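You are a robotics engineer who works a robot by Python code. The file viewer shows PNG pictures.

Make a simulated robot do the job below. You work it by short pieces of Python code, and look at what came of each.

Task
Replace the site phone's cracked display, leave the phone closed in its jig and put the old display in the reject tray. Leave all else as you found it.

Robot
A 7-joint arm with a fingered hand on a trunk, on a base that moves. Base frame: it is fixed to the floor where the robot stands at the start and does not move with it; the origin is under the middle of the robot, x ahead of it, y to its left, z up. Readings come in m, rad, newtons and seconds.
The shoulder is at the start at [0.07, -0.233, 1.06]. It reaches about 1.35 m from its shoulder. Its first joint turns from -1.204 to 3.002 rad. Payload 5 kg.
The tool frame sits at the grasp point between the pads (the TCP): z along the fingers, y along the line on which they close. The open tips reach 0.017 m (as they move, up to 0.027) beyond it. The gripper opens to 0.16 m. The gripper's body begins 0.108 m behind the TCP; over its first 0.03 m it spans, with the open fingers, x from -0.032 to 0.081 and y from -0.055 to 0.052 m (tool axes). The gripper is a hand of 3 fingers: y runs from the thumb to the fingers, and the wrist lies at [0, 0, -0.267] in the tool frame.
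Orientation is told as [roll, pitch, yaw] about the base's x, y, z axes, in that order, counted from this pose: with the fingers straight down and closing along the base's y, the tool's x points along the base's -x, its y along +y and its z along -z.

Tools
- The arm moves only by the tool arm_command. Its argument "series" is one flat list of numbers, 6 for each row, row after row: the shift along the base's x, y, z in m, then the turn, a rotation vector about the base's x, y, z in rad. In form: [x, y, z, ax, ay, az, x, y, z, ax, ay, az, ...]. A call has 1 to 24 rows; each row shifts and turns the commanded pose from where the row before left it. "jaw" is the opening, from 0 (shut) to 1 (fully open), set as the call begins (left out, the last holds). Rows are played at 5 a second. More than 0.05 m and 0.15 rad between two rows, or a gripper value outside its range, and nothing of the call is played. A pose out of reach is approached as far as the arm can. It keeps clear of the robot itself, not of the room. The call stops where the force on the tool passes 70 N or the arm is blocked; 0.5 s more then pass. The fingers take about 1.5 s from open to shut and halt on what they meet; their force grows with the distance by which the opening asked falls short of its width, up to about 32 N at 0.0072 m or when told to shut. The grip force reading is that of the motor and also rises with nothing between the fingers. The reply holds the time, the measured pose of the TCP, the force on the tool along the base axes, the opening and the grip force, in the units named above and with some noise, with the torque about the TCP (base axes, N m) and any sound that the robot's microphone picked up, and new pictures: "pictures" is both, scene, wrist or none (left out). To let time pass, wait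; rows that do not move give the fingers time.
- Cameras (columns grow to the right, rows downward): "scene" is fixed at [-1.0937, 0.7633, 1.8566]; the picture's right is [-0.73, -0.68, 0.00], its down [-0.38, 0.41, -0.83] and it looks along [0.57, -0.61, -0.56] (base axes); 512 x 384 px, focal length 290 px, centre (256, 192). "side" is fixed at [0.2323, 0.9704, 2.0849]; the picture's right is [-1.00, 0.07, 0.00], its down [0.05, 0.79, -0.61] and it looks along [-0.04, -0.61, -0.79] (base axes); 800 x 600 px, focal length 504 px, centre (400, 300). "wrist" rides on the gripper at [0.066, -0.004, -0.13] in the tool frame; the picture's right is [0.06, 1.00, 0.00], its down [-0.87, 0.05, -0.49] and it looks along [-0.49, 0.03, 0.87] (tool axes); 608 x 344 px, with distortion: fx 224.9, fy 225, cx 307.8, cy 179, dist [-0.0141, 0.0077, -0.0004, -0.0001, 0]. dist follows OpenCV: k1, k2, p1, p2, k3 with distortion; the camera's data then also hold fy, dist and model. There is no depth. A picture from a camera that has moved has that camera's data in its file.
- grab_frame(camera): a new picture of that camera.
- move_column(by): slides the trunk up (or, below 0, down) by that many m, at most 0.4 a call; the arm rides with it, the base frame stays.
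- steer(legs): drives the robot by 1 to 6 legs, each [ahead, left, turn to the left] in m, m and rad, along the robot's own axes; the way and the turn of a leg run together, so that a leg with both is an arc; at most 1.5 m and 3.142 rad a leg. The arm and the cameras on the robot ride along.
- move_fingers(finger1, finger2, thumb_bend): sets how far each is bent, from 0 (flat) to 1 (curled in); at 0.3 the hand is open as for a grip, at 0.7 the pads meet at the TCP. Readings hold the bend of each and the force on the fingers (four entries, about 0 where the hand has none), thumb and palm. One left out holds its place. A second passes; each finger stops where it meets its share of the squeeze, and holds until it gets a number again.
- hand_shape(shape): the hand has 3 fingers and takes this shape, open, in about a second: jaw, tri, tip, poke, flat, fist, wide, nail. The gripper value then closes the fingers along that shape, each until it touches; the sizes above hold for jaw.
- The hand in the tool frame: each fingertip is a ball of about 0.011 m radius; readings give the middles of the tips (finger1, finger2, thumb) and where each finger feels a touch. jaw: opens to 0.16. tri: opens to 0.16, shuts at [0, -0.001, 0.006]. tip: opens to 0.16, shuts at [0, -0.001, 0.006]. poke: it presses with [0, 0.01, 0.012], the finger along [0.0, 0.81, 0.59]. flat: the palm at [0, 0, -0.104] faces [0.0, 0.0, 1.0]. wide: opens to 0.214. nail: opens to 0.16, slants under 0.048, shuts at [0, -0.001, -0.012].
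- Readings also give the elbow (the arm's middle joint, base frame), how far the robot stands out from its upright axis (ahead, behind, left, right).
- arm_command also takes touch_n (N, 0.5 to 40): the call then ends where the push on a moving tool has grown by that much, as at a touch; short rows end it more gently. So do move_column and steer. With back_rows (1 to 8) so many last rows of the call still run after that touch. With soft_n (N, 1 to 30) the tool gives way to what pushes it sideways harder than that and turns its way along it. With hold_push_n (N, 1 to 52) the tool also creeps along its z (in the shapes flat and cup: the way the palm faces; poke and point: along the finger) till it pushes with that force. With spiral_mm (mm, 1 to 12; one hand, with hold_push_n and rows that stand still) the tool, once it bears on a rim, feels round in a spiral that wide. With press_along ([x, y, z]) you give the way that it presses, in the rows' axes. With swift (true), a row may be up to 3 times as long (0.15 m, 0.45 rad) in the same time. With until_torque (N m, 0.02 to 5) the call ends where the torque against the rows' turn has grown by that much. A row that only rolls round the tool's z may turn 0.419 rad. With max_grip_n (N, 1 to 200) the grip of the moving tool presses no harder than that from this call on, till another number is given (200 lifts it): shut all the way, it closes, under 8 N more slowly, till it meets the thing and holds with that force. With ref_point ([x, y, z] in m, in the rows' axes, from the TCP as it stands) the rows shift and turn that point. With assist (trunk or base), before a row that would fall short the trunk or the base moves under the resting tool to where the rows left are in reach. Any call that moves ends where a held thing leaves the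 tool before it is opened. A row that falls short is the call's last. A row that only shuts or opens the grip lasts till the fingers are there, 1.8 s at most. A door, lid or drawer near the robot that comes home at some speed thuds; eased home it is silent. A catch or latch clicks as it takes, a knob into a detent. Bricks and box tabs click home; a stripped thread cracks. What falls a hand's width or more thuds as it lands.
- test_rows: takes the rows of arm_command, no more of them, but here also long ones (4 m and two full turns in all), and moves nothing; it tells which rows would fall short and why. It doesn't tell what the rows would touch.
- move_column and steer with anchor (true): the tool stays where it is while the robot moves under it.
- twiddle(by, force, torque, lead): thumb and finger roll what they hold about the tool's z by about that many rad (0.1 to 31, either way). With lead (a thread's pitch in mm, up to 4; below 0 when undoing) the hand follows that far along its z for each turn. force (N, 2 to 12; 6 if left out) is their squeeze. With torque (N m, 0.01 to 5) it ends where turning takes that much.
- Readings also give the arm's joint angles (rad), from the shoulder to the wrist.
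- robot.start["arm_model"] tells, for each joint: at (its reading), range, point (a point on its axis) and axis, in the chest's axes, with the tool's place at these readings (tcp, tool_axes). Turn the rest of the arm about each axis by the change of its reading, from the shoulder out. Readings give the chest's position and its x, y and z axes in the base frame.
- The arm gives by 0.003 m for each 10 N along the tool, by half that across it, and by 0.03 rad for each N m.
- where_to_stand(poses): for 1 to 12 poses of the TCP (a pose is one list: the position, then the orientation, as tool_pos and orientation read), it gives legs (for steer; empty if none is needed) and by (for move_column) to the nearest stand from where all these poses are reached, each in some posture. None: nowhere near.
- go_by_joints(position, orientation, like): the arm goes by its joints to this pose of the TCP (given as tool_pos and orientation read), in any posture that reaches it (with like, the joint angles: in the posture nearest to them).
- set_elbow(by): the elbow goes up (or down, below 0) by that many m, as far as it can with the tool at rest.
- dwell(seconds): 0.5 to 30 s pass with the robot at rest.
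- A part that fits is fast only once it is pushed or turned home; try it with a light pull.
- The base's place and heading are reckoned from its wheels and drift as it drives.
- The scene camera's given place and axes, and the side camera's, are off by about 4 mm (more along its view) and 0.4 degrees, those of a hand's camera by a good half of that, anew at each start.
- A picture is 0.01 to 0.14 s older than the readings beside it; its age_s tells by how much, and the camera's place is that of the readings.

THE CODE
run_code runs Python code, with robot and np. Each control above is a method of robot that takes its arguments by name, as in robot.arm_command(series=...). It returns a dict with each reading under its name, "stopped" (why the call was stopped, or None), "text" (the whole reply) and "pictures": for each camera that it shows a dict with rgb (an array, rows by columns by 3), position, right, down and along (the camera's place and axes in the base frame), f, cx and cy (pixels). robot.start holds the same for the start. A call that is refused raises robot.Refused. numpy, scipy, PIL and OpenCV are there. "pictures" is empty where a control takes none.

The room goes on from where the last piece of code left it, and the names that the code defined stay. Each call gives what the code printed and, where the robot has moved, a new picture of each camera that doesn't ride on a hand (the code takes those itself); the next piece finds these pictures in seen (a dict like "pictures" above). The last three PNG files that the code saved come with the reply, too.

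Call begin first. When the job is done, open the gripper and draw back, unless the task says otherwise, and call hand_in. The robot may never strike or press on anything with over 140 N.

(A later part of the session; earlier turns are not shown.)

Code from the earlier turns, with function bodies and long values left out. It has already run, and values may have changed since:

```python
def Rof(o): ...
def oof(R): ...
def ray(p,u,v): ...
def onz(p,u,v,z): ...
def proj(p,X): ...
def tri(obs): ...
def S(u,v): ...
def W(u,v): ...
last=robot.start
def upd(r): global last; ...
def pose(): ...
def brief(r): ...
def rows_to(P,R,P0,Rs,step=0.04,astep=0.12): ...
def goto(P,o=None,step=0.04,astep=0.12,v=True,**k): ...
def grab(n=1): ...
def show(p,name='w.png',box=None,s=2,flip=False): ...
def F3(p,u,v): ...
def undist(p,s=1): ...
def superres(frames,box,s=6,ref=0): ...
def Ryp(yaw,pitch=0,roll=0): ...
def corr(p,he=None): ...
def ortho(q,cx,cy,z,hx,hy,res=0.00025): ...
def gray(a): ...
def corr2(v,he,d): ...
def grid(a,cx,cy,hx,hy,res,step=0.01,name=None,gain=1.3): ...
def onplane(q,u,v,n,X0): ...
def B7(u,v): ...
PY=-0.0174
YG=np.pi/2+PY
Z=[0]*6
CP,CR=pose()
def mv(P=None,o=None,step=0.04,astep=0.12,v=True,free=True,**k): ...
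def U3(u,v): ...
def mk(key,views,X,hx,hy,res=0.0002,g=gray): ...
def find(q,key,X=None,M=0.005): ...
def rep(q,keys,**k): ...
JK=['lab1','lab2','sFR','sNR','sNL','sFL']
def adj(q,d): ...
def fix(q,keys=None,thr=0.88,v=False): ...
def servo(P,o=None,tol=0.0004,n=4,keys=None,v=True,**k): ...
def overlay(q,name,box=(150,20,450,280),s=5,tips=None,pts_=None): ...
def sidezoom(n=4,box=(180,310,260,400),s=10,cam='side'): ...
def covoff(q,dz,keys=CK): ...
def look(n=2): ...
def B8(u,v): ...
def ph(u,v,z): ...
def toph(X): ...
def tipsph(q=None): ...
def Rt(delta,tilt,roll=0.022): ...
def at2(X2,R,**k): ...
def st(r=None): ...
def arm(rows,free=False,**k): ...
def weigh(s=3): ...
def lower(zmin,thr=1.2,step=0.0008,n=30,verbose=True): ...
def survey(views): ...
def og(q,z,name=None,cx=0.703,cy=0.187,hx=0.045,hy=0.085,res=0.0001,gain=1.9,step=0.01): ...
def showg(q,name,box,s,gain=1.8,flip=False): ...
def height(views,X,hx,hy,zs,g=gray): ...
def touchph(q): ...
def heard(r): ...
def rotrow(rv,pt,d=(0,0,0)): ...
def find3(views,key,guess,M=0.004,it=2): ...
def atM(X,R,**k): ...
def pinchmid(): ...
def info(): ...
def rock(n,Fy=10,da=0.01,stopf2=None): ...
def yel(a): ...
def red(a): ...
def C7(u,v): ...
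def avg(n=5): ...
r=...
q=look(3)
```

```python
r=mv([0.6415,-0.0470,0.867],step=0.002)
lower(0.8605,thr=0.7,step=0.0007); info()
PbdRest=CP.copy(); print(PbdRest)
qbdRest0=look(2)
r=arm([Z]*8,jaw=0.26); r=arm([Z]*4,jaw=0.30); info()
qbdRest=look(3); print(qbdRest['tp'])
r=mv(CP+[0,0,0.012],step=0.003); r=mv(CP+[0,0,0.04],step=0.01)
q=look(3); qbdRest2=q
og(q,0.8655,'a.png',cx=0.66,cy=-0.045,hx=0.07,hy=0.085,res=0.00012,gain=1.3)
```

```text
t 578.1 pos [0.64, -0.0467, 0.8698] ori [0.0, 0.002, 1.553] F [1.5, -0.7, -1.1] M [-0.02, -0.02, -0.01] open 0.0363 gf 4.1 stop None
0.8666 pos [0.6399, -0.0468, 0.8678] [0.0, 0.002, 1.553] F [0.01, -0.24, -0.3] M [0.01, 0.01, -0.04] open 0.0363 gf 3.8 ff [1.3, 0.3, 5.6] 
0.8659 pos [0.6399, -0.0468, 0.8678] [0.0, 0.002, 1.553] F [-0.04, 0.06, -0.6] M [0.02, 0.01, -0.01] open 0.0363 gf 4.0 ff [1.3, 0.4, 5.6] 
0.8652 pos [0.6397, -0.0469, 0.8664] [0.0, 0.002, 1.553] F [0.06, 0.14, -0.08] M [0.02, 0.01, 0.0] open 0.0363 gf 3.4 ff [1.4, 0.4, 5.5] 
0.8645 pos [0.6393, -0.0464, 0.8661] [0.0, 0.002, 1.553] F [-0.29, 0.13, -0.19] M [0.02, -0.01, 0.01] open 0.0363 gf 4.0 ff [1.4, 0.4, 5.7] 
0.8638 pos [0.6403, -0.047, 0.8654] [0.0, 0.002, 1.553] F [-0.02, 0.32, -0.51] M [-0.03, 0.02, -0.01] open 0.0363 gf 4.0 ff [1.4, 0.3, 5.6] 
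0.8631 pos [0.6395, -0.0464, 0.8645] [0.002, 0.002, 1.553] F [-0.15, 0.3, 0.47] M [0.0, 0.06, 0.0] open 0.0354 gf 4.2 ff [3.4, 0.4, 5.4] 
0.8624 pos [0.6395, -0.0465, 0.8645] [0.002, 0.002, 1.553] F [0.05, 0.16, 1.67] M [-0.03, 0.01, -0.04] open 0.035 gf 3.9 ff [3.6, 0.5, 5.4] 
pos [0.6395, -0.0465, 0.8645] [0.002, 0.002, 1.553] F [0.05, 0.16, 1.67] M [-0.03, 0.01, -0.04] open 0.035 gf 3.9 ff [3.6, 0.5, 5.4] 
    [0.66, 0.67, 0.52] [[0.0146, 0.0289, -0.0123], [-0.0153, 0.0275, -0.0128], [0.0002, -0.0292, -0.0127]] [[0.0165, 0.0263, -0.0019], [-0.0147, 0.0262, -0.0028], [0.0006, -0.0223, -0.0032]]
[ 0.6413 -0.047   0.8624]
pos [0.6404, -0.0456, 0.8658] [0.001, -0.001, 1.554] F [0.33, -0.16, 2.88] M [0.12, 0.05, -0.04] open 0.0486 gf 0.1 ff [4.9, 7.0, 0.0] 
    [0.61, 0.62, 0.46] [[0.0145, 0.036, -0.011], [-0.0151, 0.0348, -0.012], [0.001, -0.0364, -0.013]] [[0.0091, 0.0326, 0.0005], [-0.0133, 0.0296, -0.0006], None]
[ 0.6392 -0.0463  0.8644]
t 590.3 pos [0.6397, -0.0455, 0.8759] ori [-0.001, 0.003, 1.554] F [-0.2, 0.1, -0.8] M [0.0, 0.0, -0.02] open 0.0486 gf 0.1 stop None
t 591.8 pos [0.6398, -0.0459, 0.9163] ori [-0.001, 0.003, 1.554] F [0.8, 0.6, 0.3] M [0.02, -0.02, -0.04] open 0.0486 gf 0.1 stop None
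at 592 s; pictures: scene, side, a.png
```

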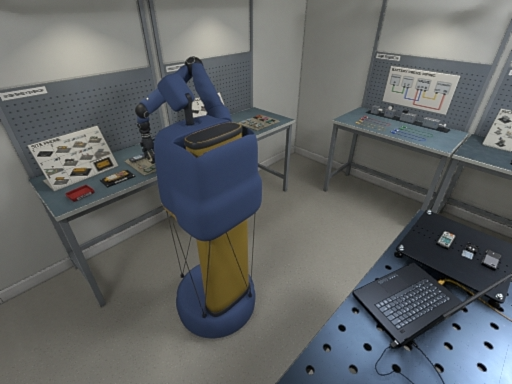

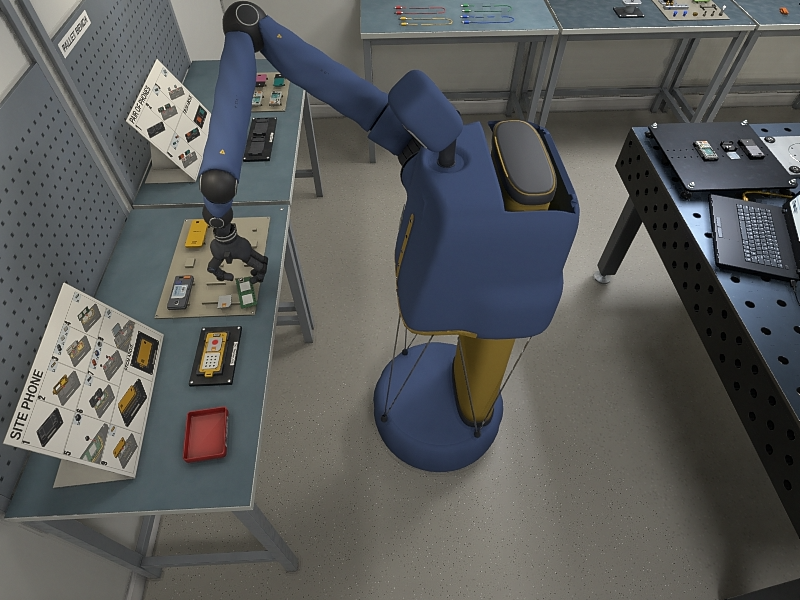

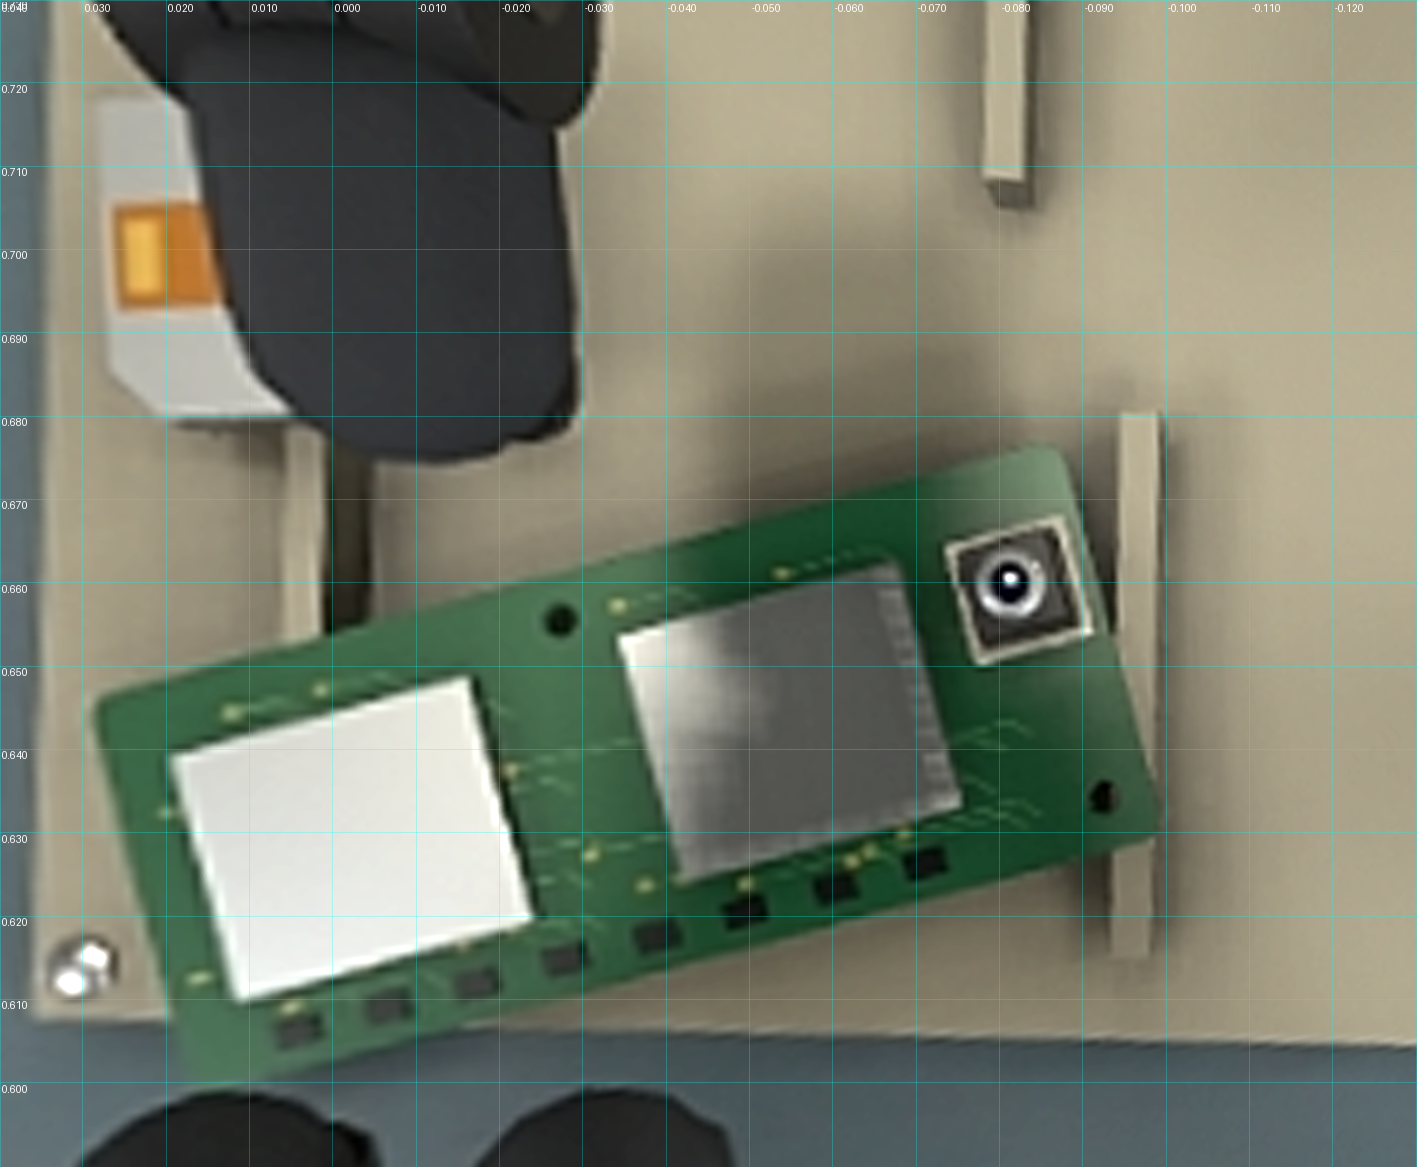

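```python
showg(qbdRest0,'a.png',(200,40,440,280),5,gain=1.6)
showg(qbdRest,'b.png',(200,40,440,280),5,gain=1.6)
showg(qbdRest2,'c.png',(220,20,420,220),6,gain=1.6)
```

```text
at 592 s; pictures: a.png, b.png, c.png
```

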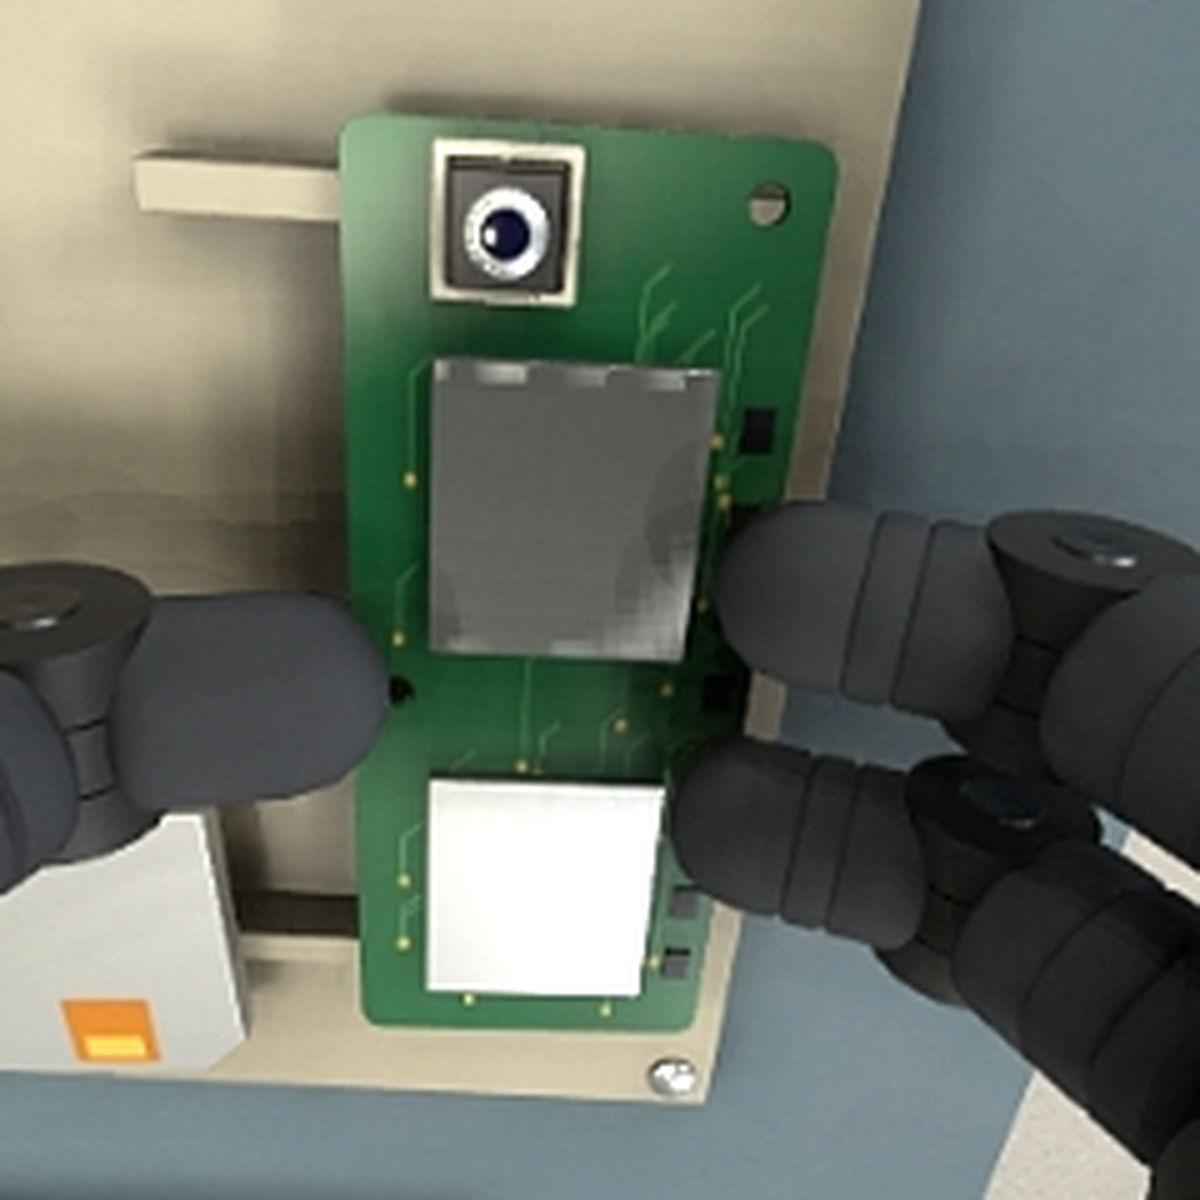

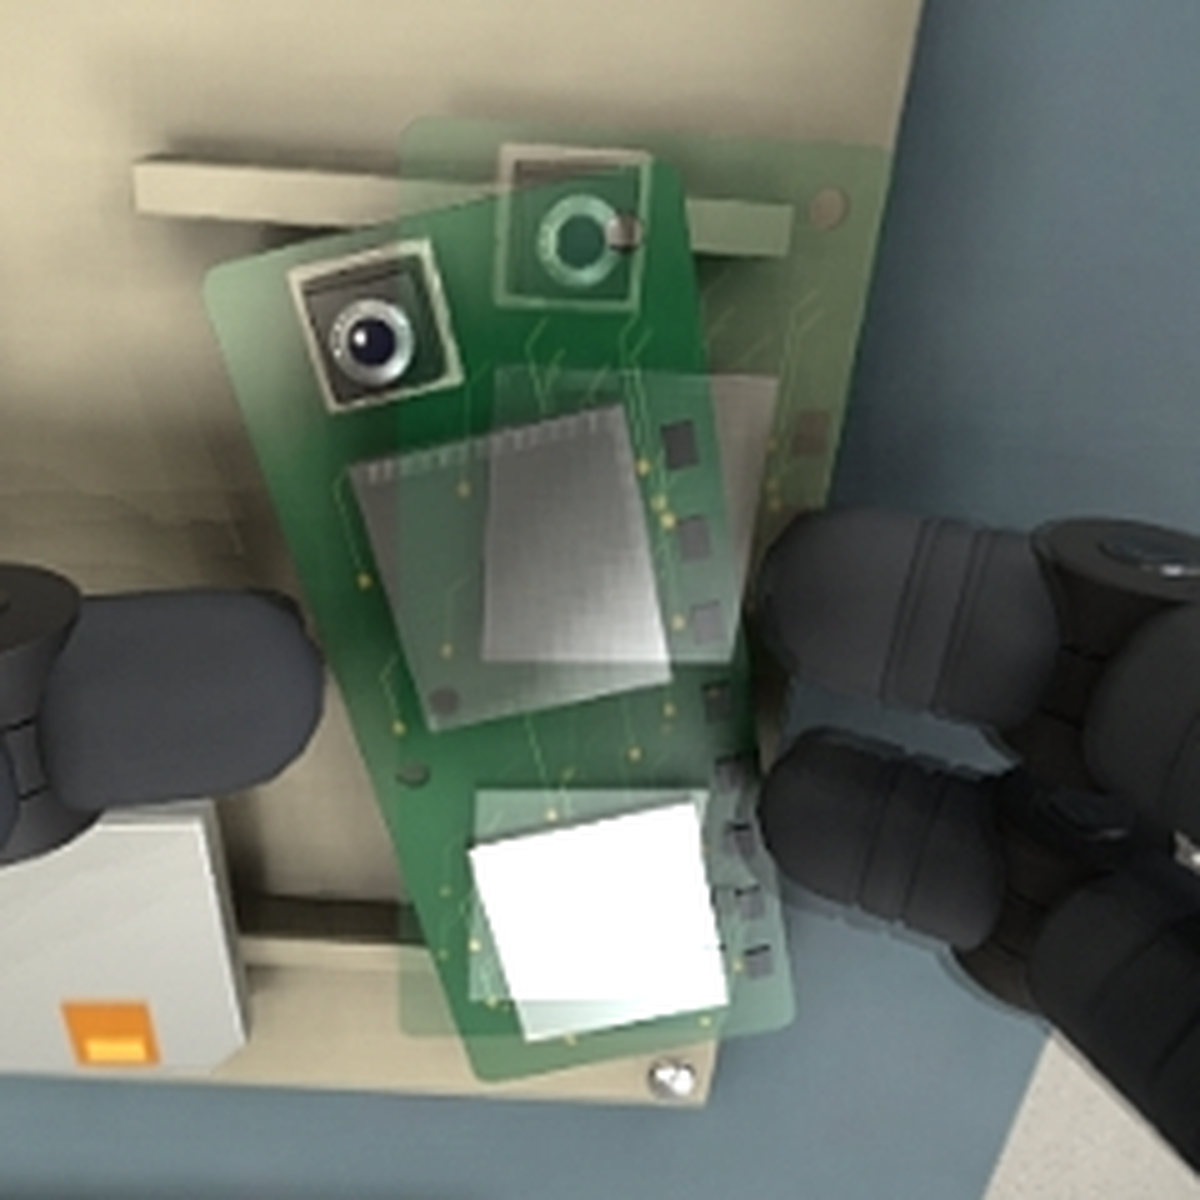

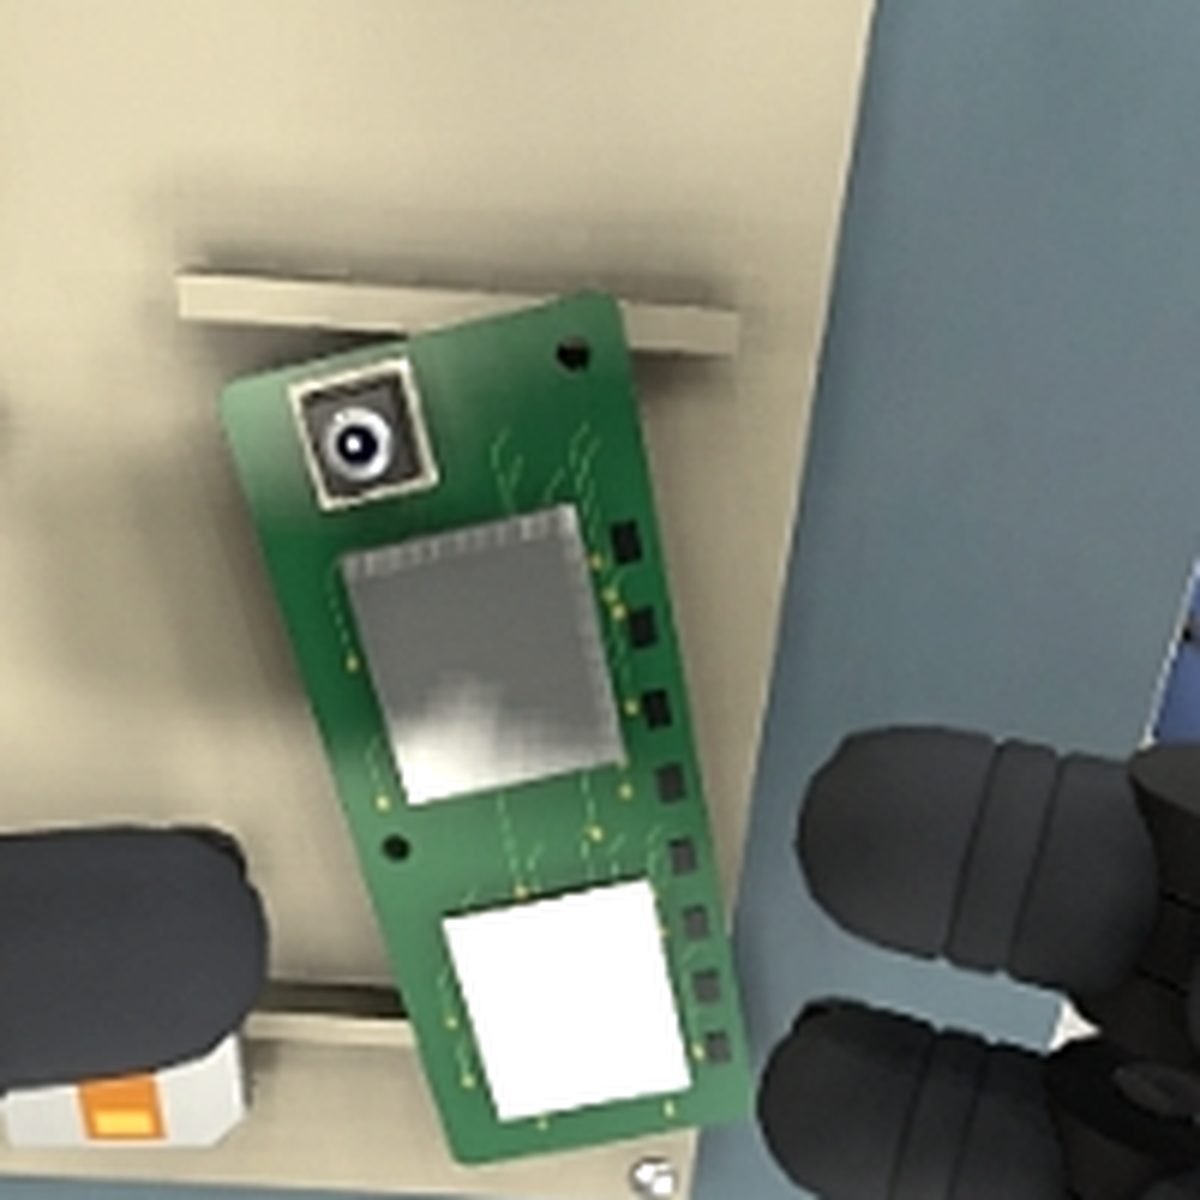

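```python
mv([0.66,0.02,0.96],[0,0,YG],v=False)
r=upd(robot.hand_shape(shape='jaw')); arm([Z]*6,jaw=0.8)
V3=survey([((0.7033,0.175,0.925),YG,0,0),((0.7033,0.205,0.905),YG,0,0),((0.700,0.175,0.93),YG+0.45,0,0),((0.700,0.175,0.93),YG-0.6,0,0)])
og(V3[0],0.8745,'a.png',gain=1.3)
showg(V3[1],'b.png',(200,0,420,240),5,gain=1.3)
```

```text
['lab1', 'lab2', 'sFR', 'sNR', 'sNL', 'sFL'] [ 0.7294  0.0638 -0.0725  0.2258 -1.7915 -1.2689] rms 0.21
['lab1', 'lab2', 'sNL', 'sFL'] [ 0.4269 -1.4066 -0.277  -1.4822 -0.3496  1.1646] rms 0.28
['lab1', 'lab2', 'sNR', 'sNL', 'sFL'] [ 0.2068  0.0417  0.7257  0.2031 -0.6753 -1.1871] rms 0.47
['lab1', 'lab2', 'sFR', 'sFL'] [ 0.8689  0.0519 -0.4018 -0.2762 -0.9036 -2.0982] rms 0.21
at 602 s; pictures: scene, side, a.png, b.png
```

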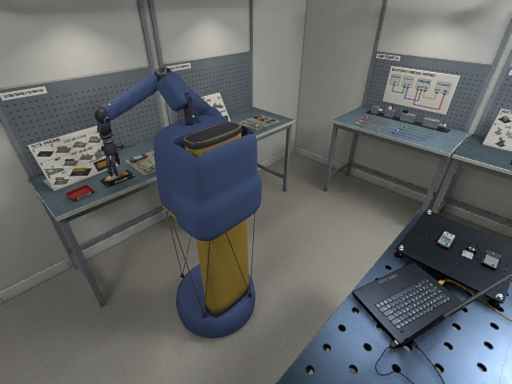

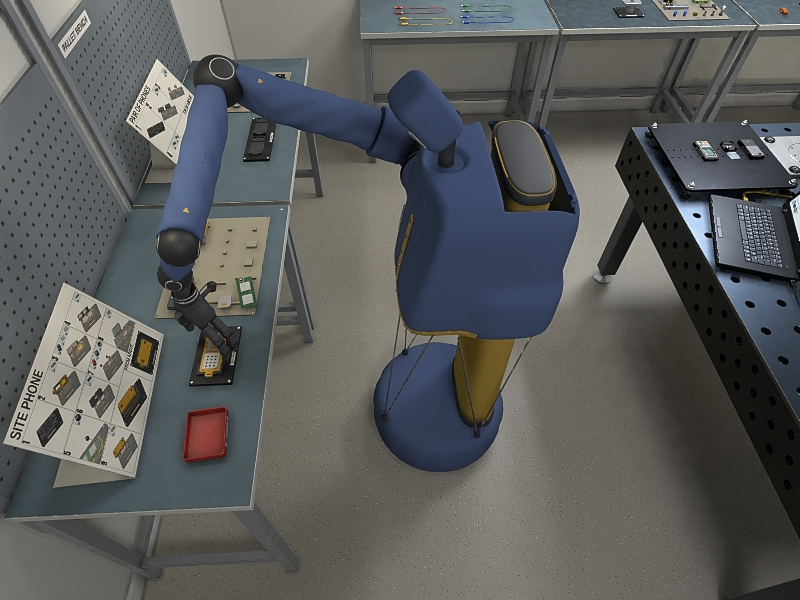

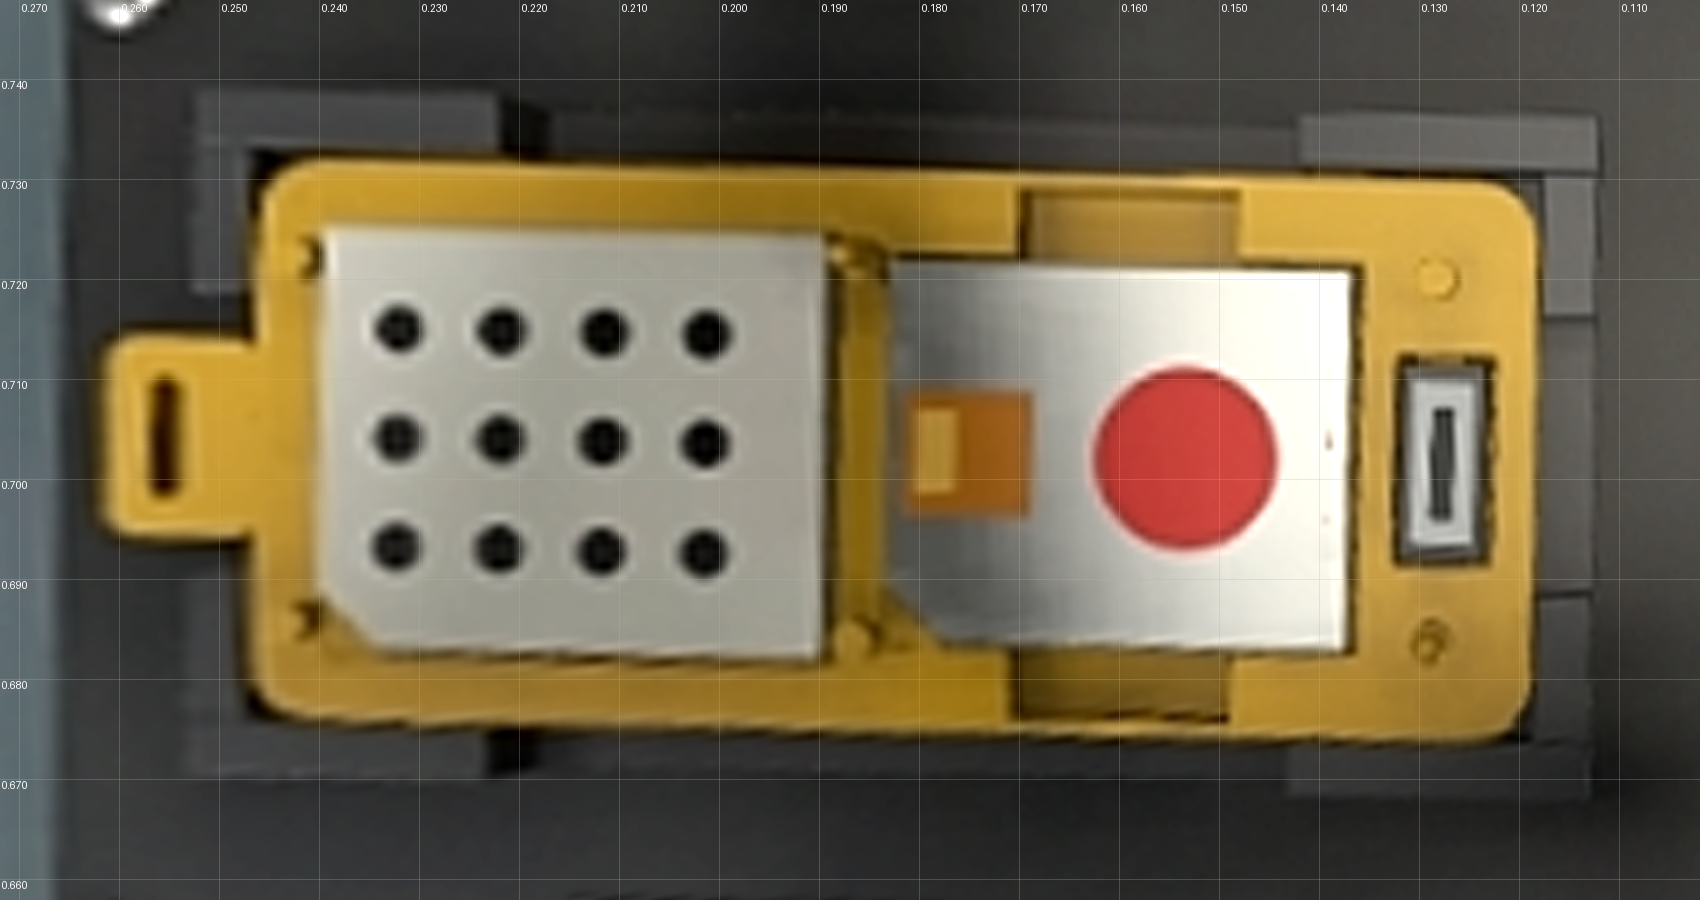

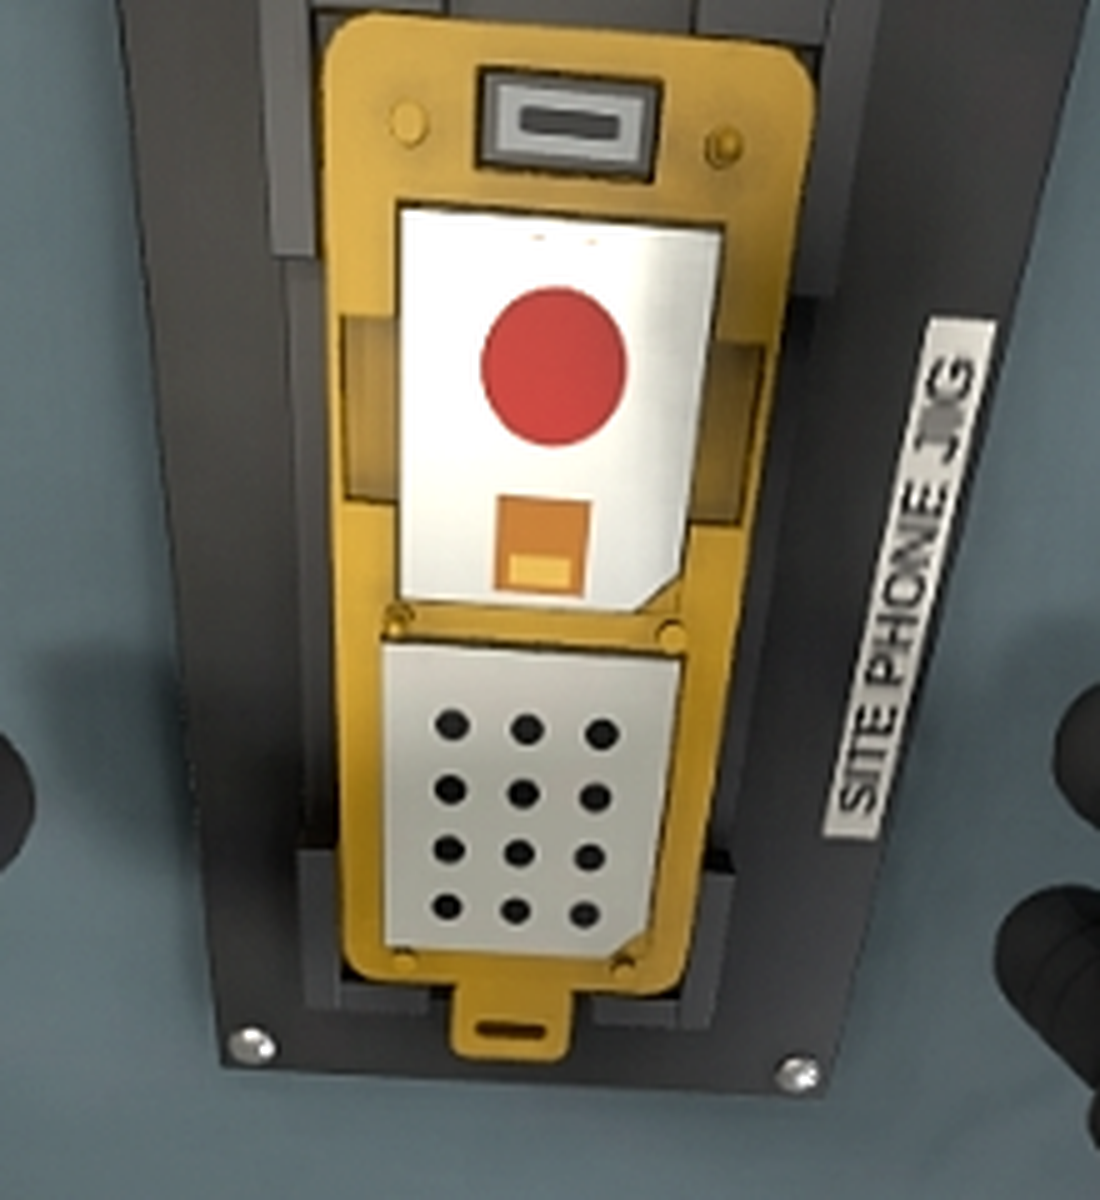

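```python
mv([0.703,0.17,0.96],[0,0,0.6],v=False)
V3+=survey([((0.703,0.165,0.925),PY,0,0),((0.725,0.165,0.915),PY,-0.35,0)])
showg(V3[-1],'a.png',(150,40,470,240),5,gain=1.4)
showg(V3[-2],'b.png',(150,40,470,240),5,gain=1.4)
zs=np.arange(0.866,0.884,0.0003)
def orange(a): a=a.astype(np.float32); return a[...,0]-a[...,2]
print('red dot',height(V3,(0.702,0.1535),0.011,0.011,zs,g=orange))
print('flex',height(V3,(0.7025,0.175),0.008,0.006,zs,g=orange))
print('keypad',height(V3,(0.704,0.217),0.015,0.018,zs))
print('earpiece',height(V3,(0.7015,0.128),0.007,0.003,zs))
print('tab',height(V3,(0.7045,0.2555),0.011,0.008,zs,g=orange))
showg(V3[2],'c.png',(200,0,440,240),5,gain=1.4)
```

```text
['lab1', 'lab2', 'sFR', 'sNR', 'sNL'] [-0.2661 -0.9995 -0.6188 -2.331   0.6962 -2.3421] rms 0.55
['sFR'] [ 1.1436  0.1763  0.686  -1.1437 -2.0605  2.2337] rms 0.47
red dot (0.8768, 0.99)
flex (0.8768, 0.98)
keypad (0.8765, 0.95)
earpiece (0.8771, 0.96)
tab (0.8738, 0.82)
at 606 s; pictures: scene, side, a.png, b.png, c.png
```

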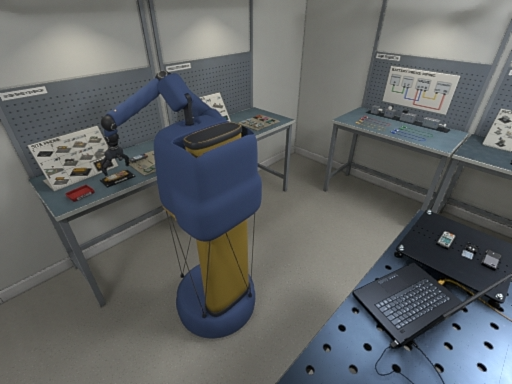

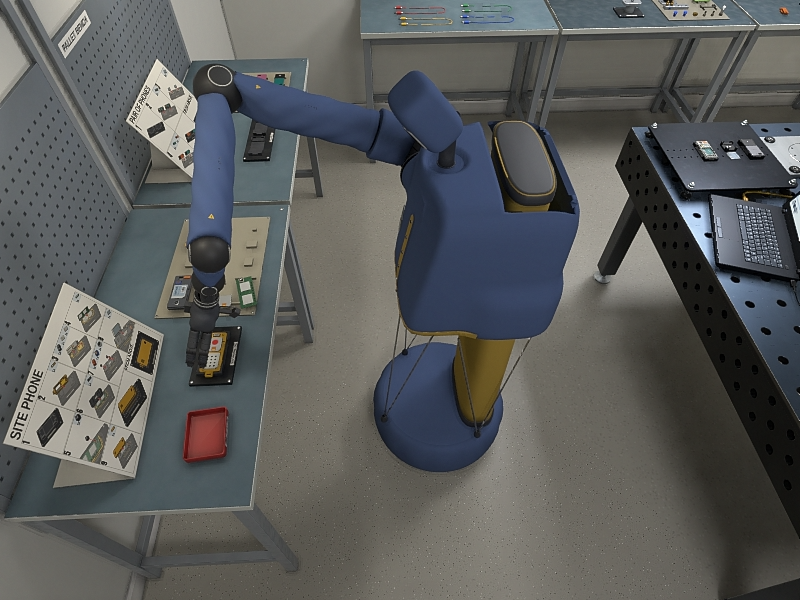

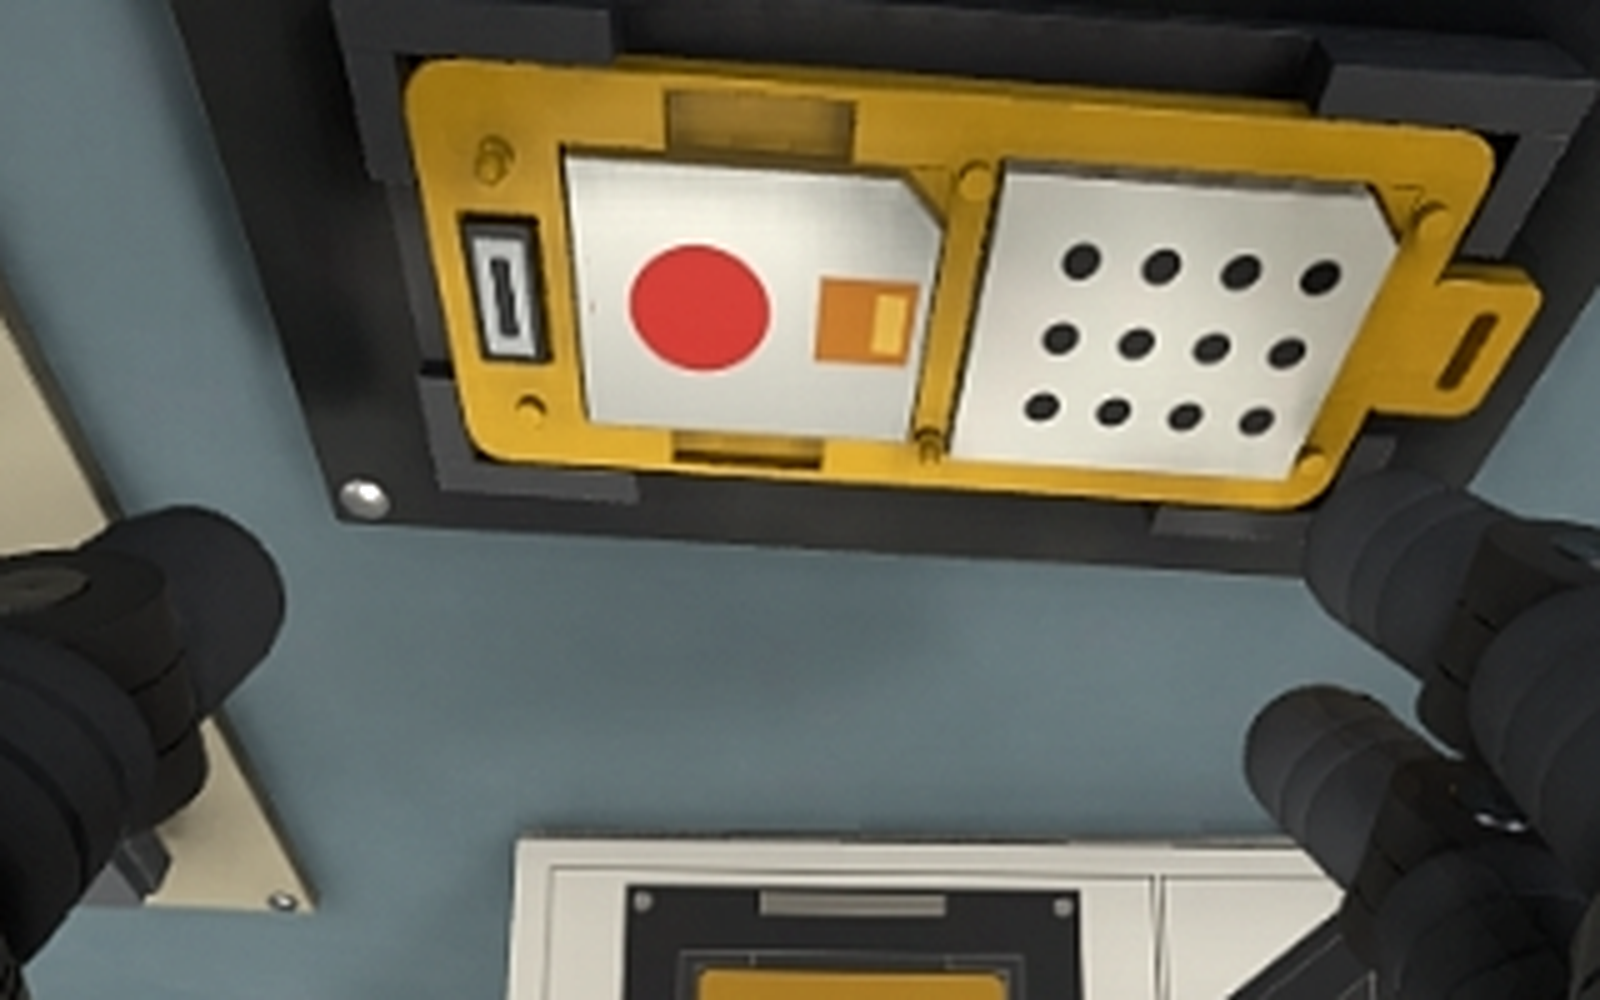

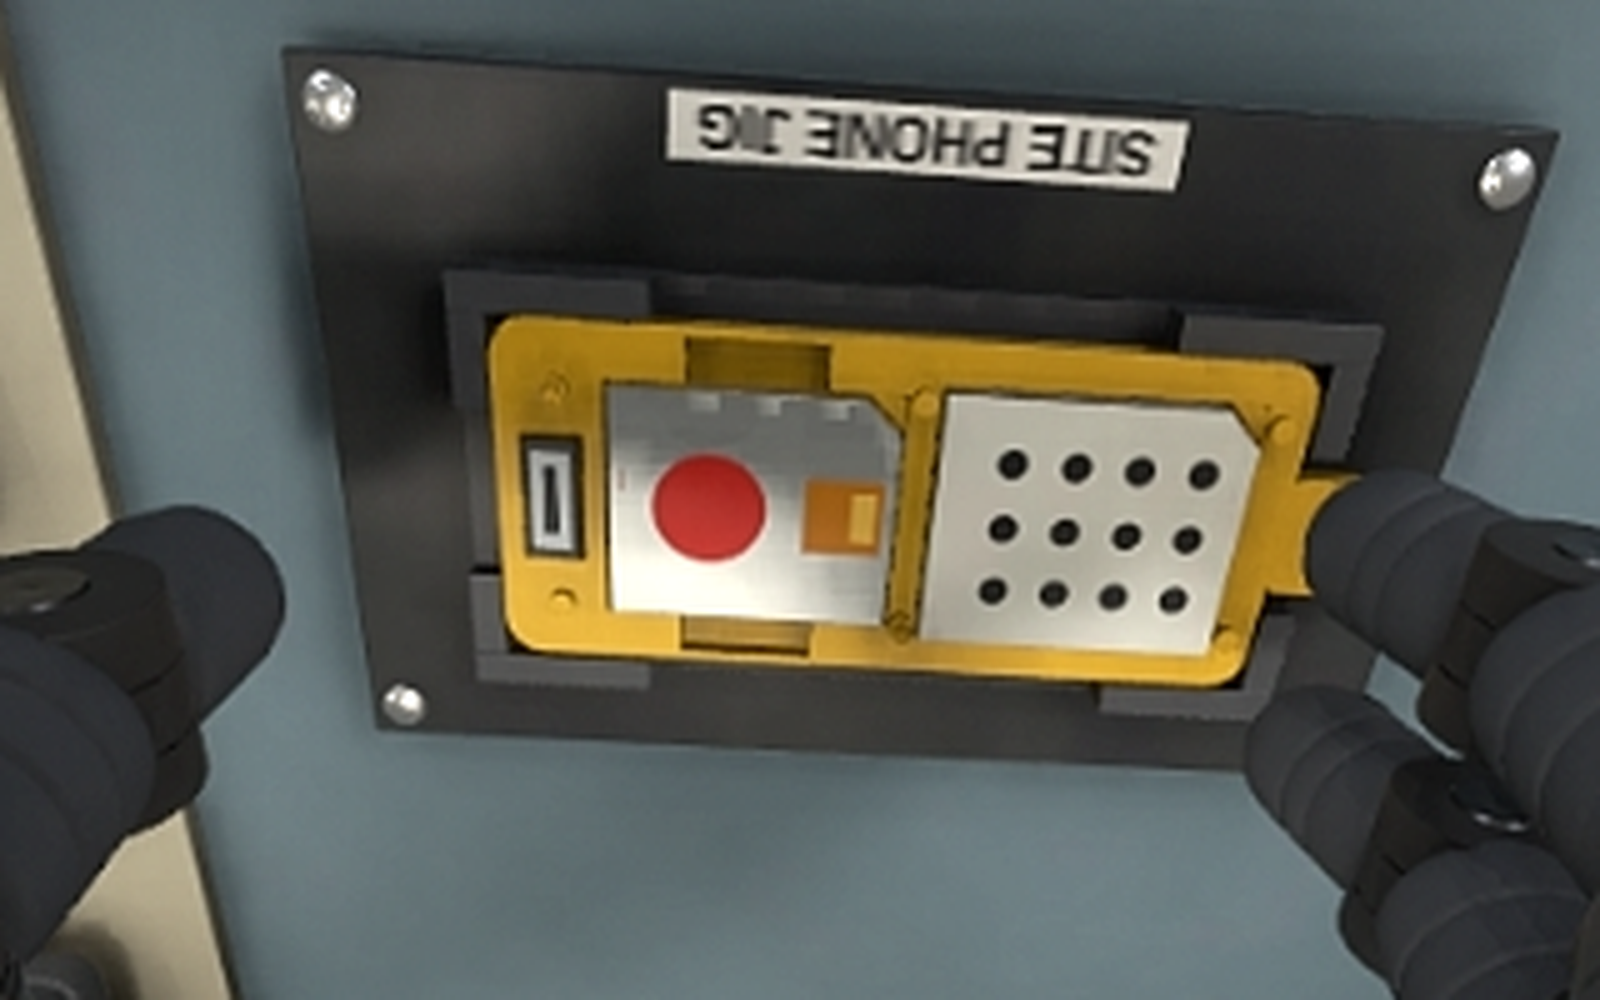

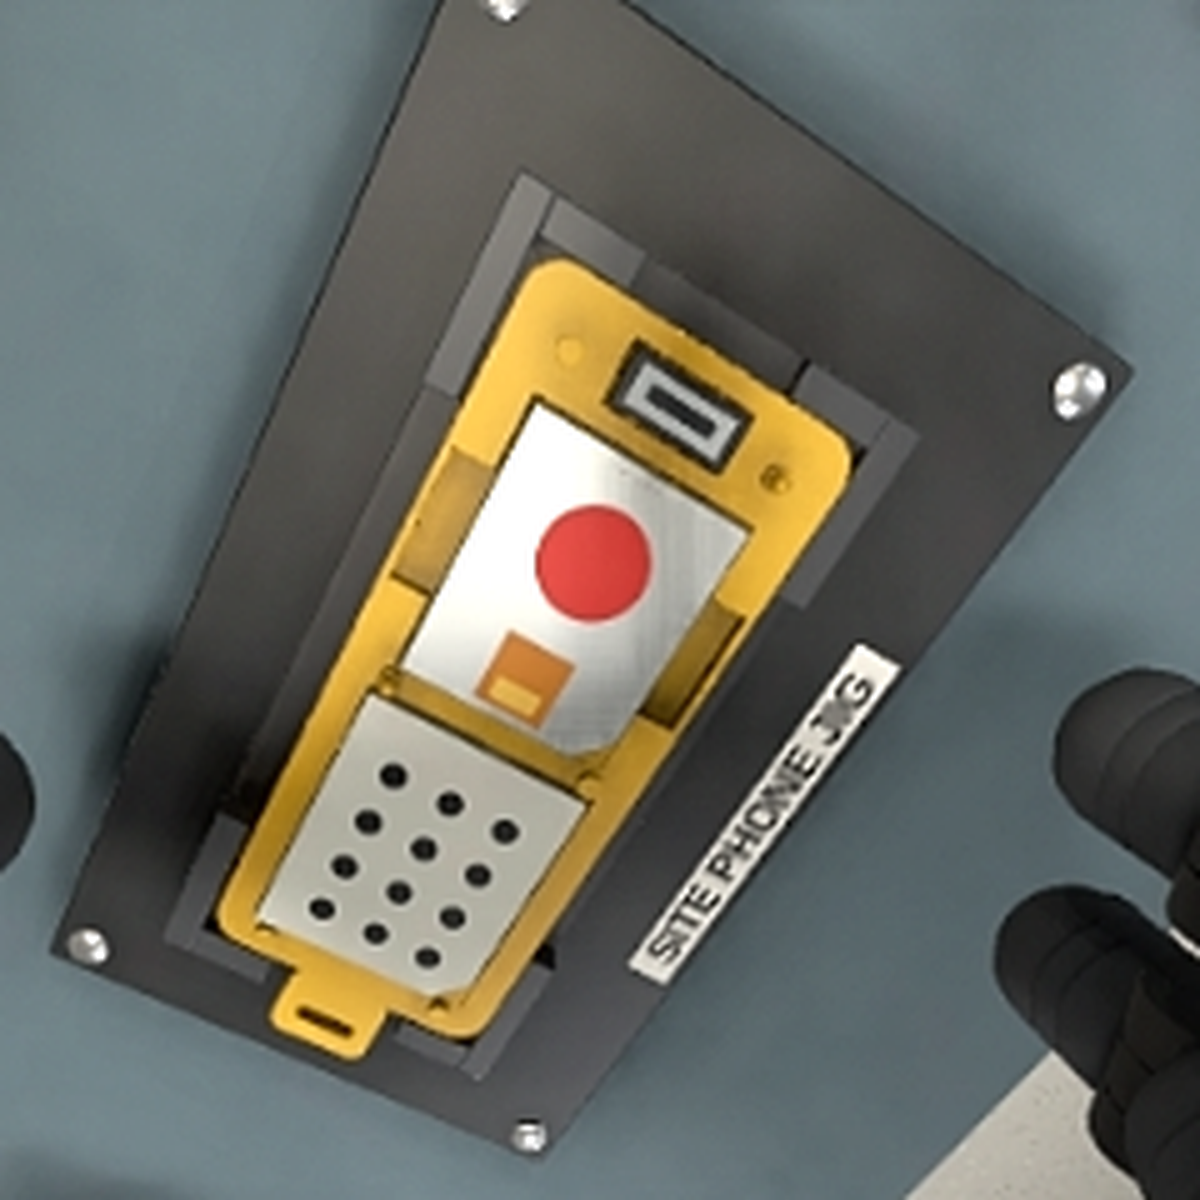

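```python
ims=[ortho(q,0.7025,0.160,0.8766,0.035,0.045,0.00006).astype(np.float32) for q in V3[:5]]
m=np.median(ims,0).astype(np.uint8)
grid(m,0.7025,0.160,0.035,0.045,0.00006,gain=1.3,name='a.png',step=0.005)
ims=[ortho(q,0.7025,0.160,0.875,0.035,0.045,0.00006).astype(np.float32) for q in V3[:5]]
m=np.median(ims,0).astype(np.uint8)
grid(m,0.7025,0.160,0.035,0.045,0.00006,gain=1.3,name='b.png',step=0.005)
mk('flex',V3[:5],(0.7025,0.1738,0.8766),0.008,0.0075,g=orange)
mk('keys',V3[:5],(0.704,0.2155,0.8765),0.015,0.019)
mk('ear',V3[:5],(0.7015,0.128,0.8769),0.008,0.0036)
SK=['keys','ear','tab']
for v in V3: rep(v,SK+['flex'])
```

```text
keys(-0.1,0.1|0.99) ear(-0.1,0.0|0.99) tab(0.0,0.2|0.99) flex(-0.1,-0.0|1.00)
keys(-0.0,0.1|0.98) ear(0.0,0.1|0.97) tab(-0.0,0.1|0.99) flex(-0.1,0.0|1.00)
keys(-0.2,-0.1|0.99) ear(-0.2,-0.0|0.98) tab(-0.1,-0.1|0.99) flex(-0.2,-0.1|1.00)
keys(0.0,-0.0|0.98) ear(-0.0,0.0|0.99) tab(0.0,0.0|0.99) flex(0.1,0.2|0.99)
keys(0.3,-0.0|0.99) ear(0.3,-0.0|0.97) tab(-0.4,-2.5|0.41) flex(0.3,-0.1|1.00)
keys(-0.3,-0.0|0.96) ear(-0.1,-0.1|0.97) tab(-0.7,0.1|0.98) flex(-0.1,-0.1|1.00)
at 606 s; pictures: a.png, b.png
```

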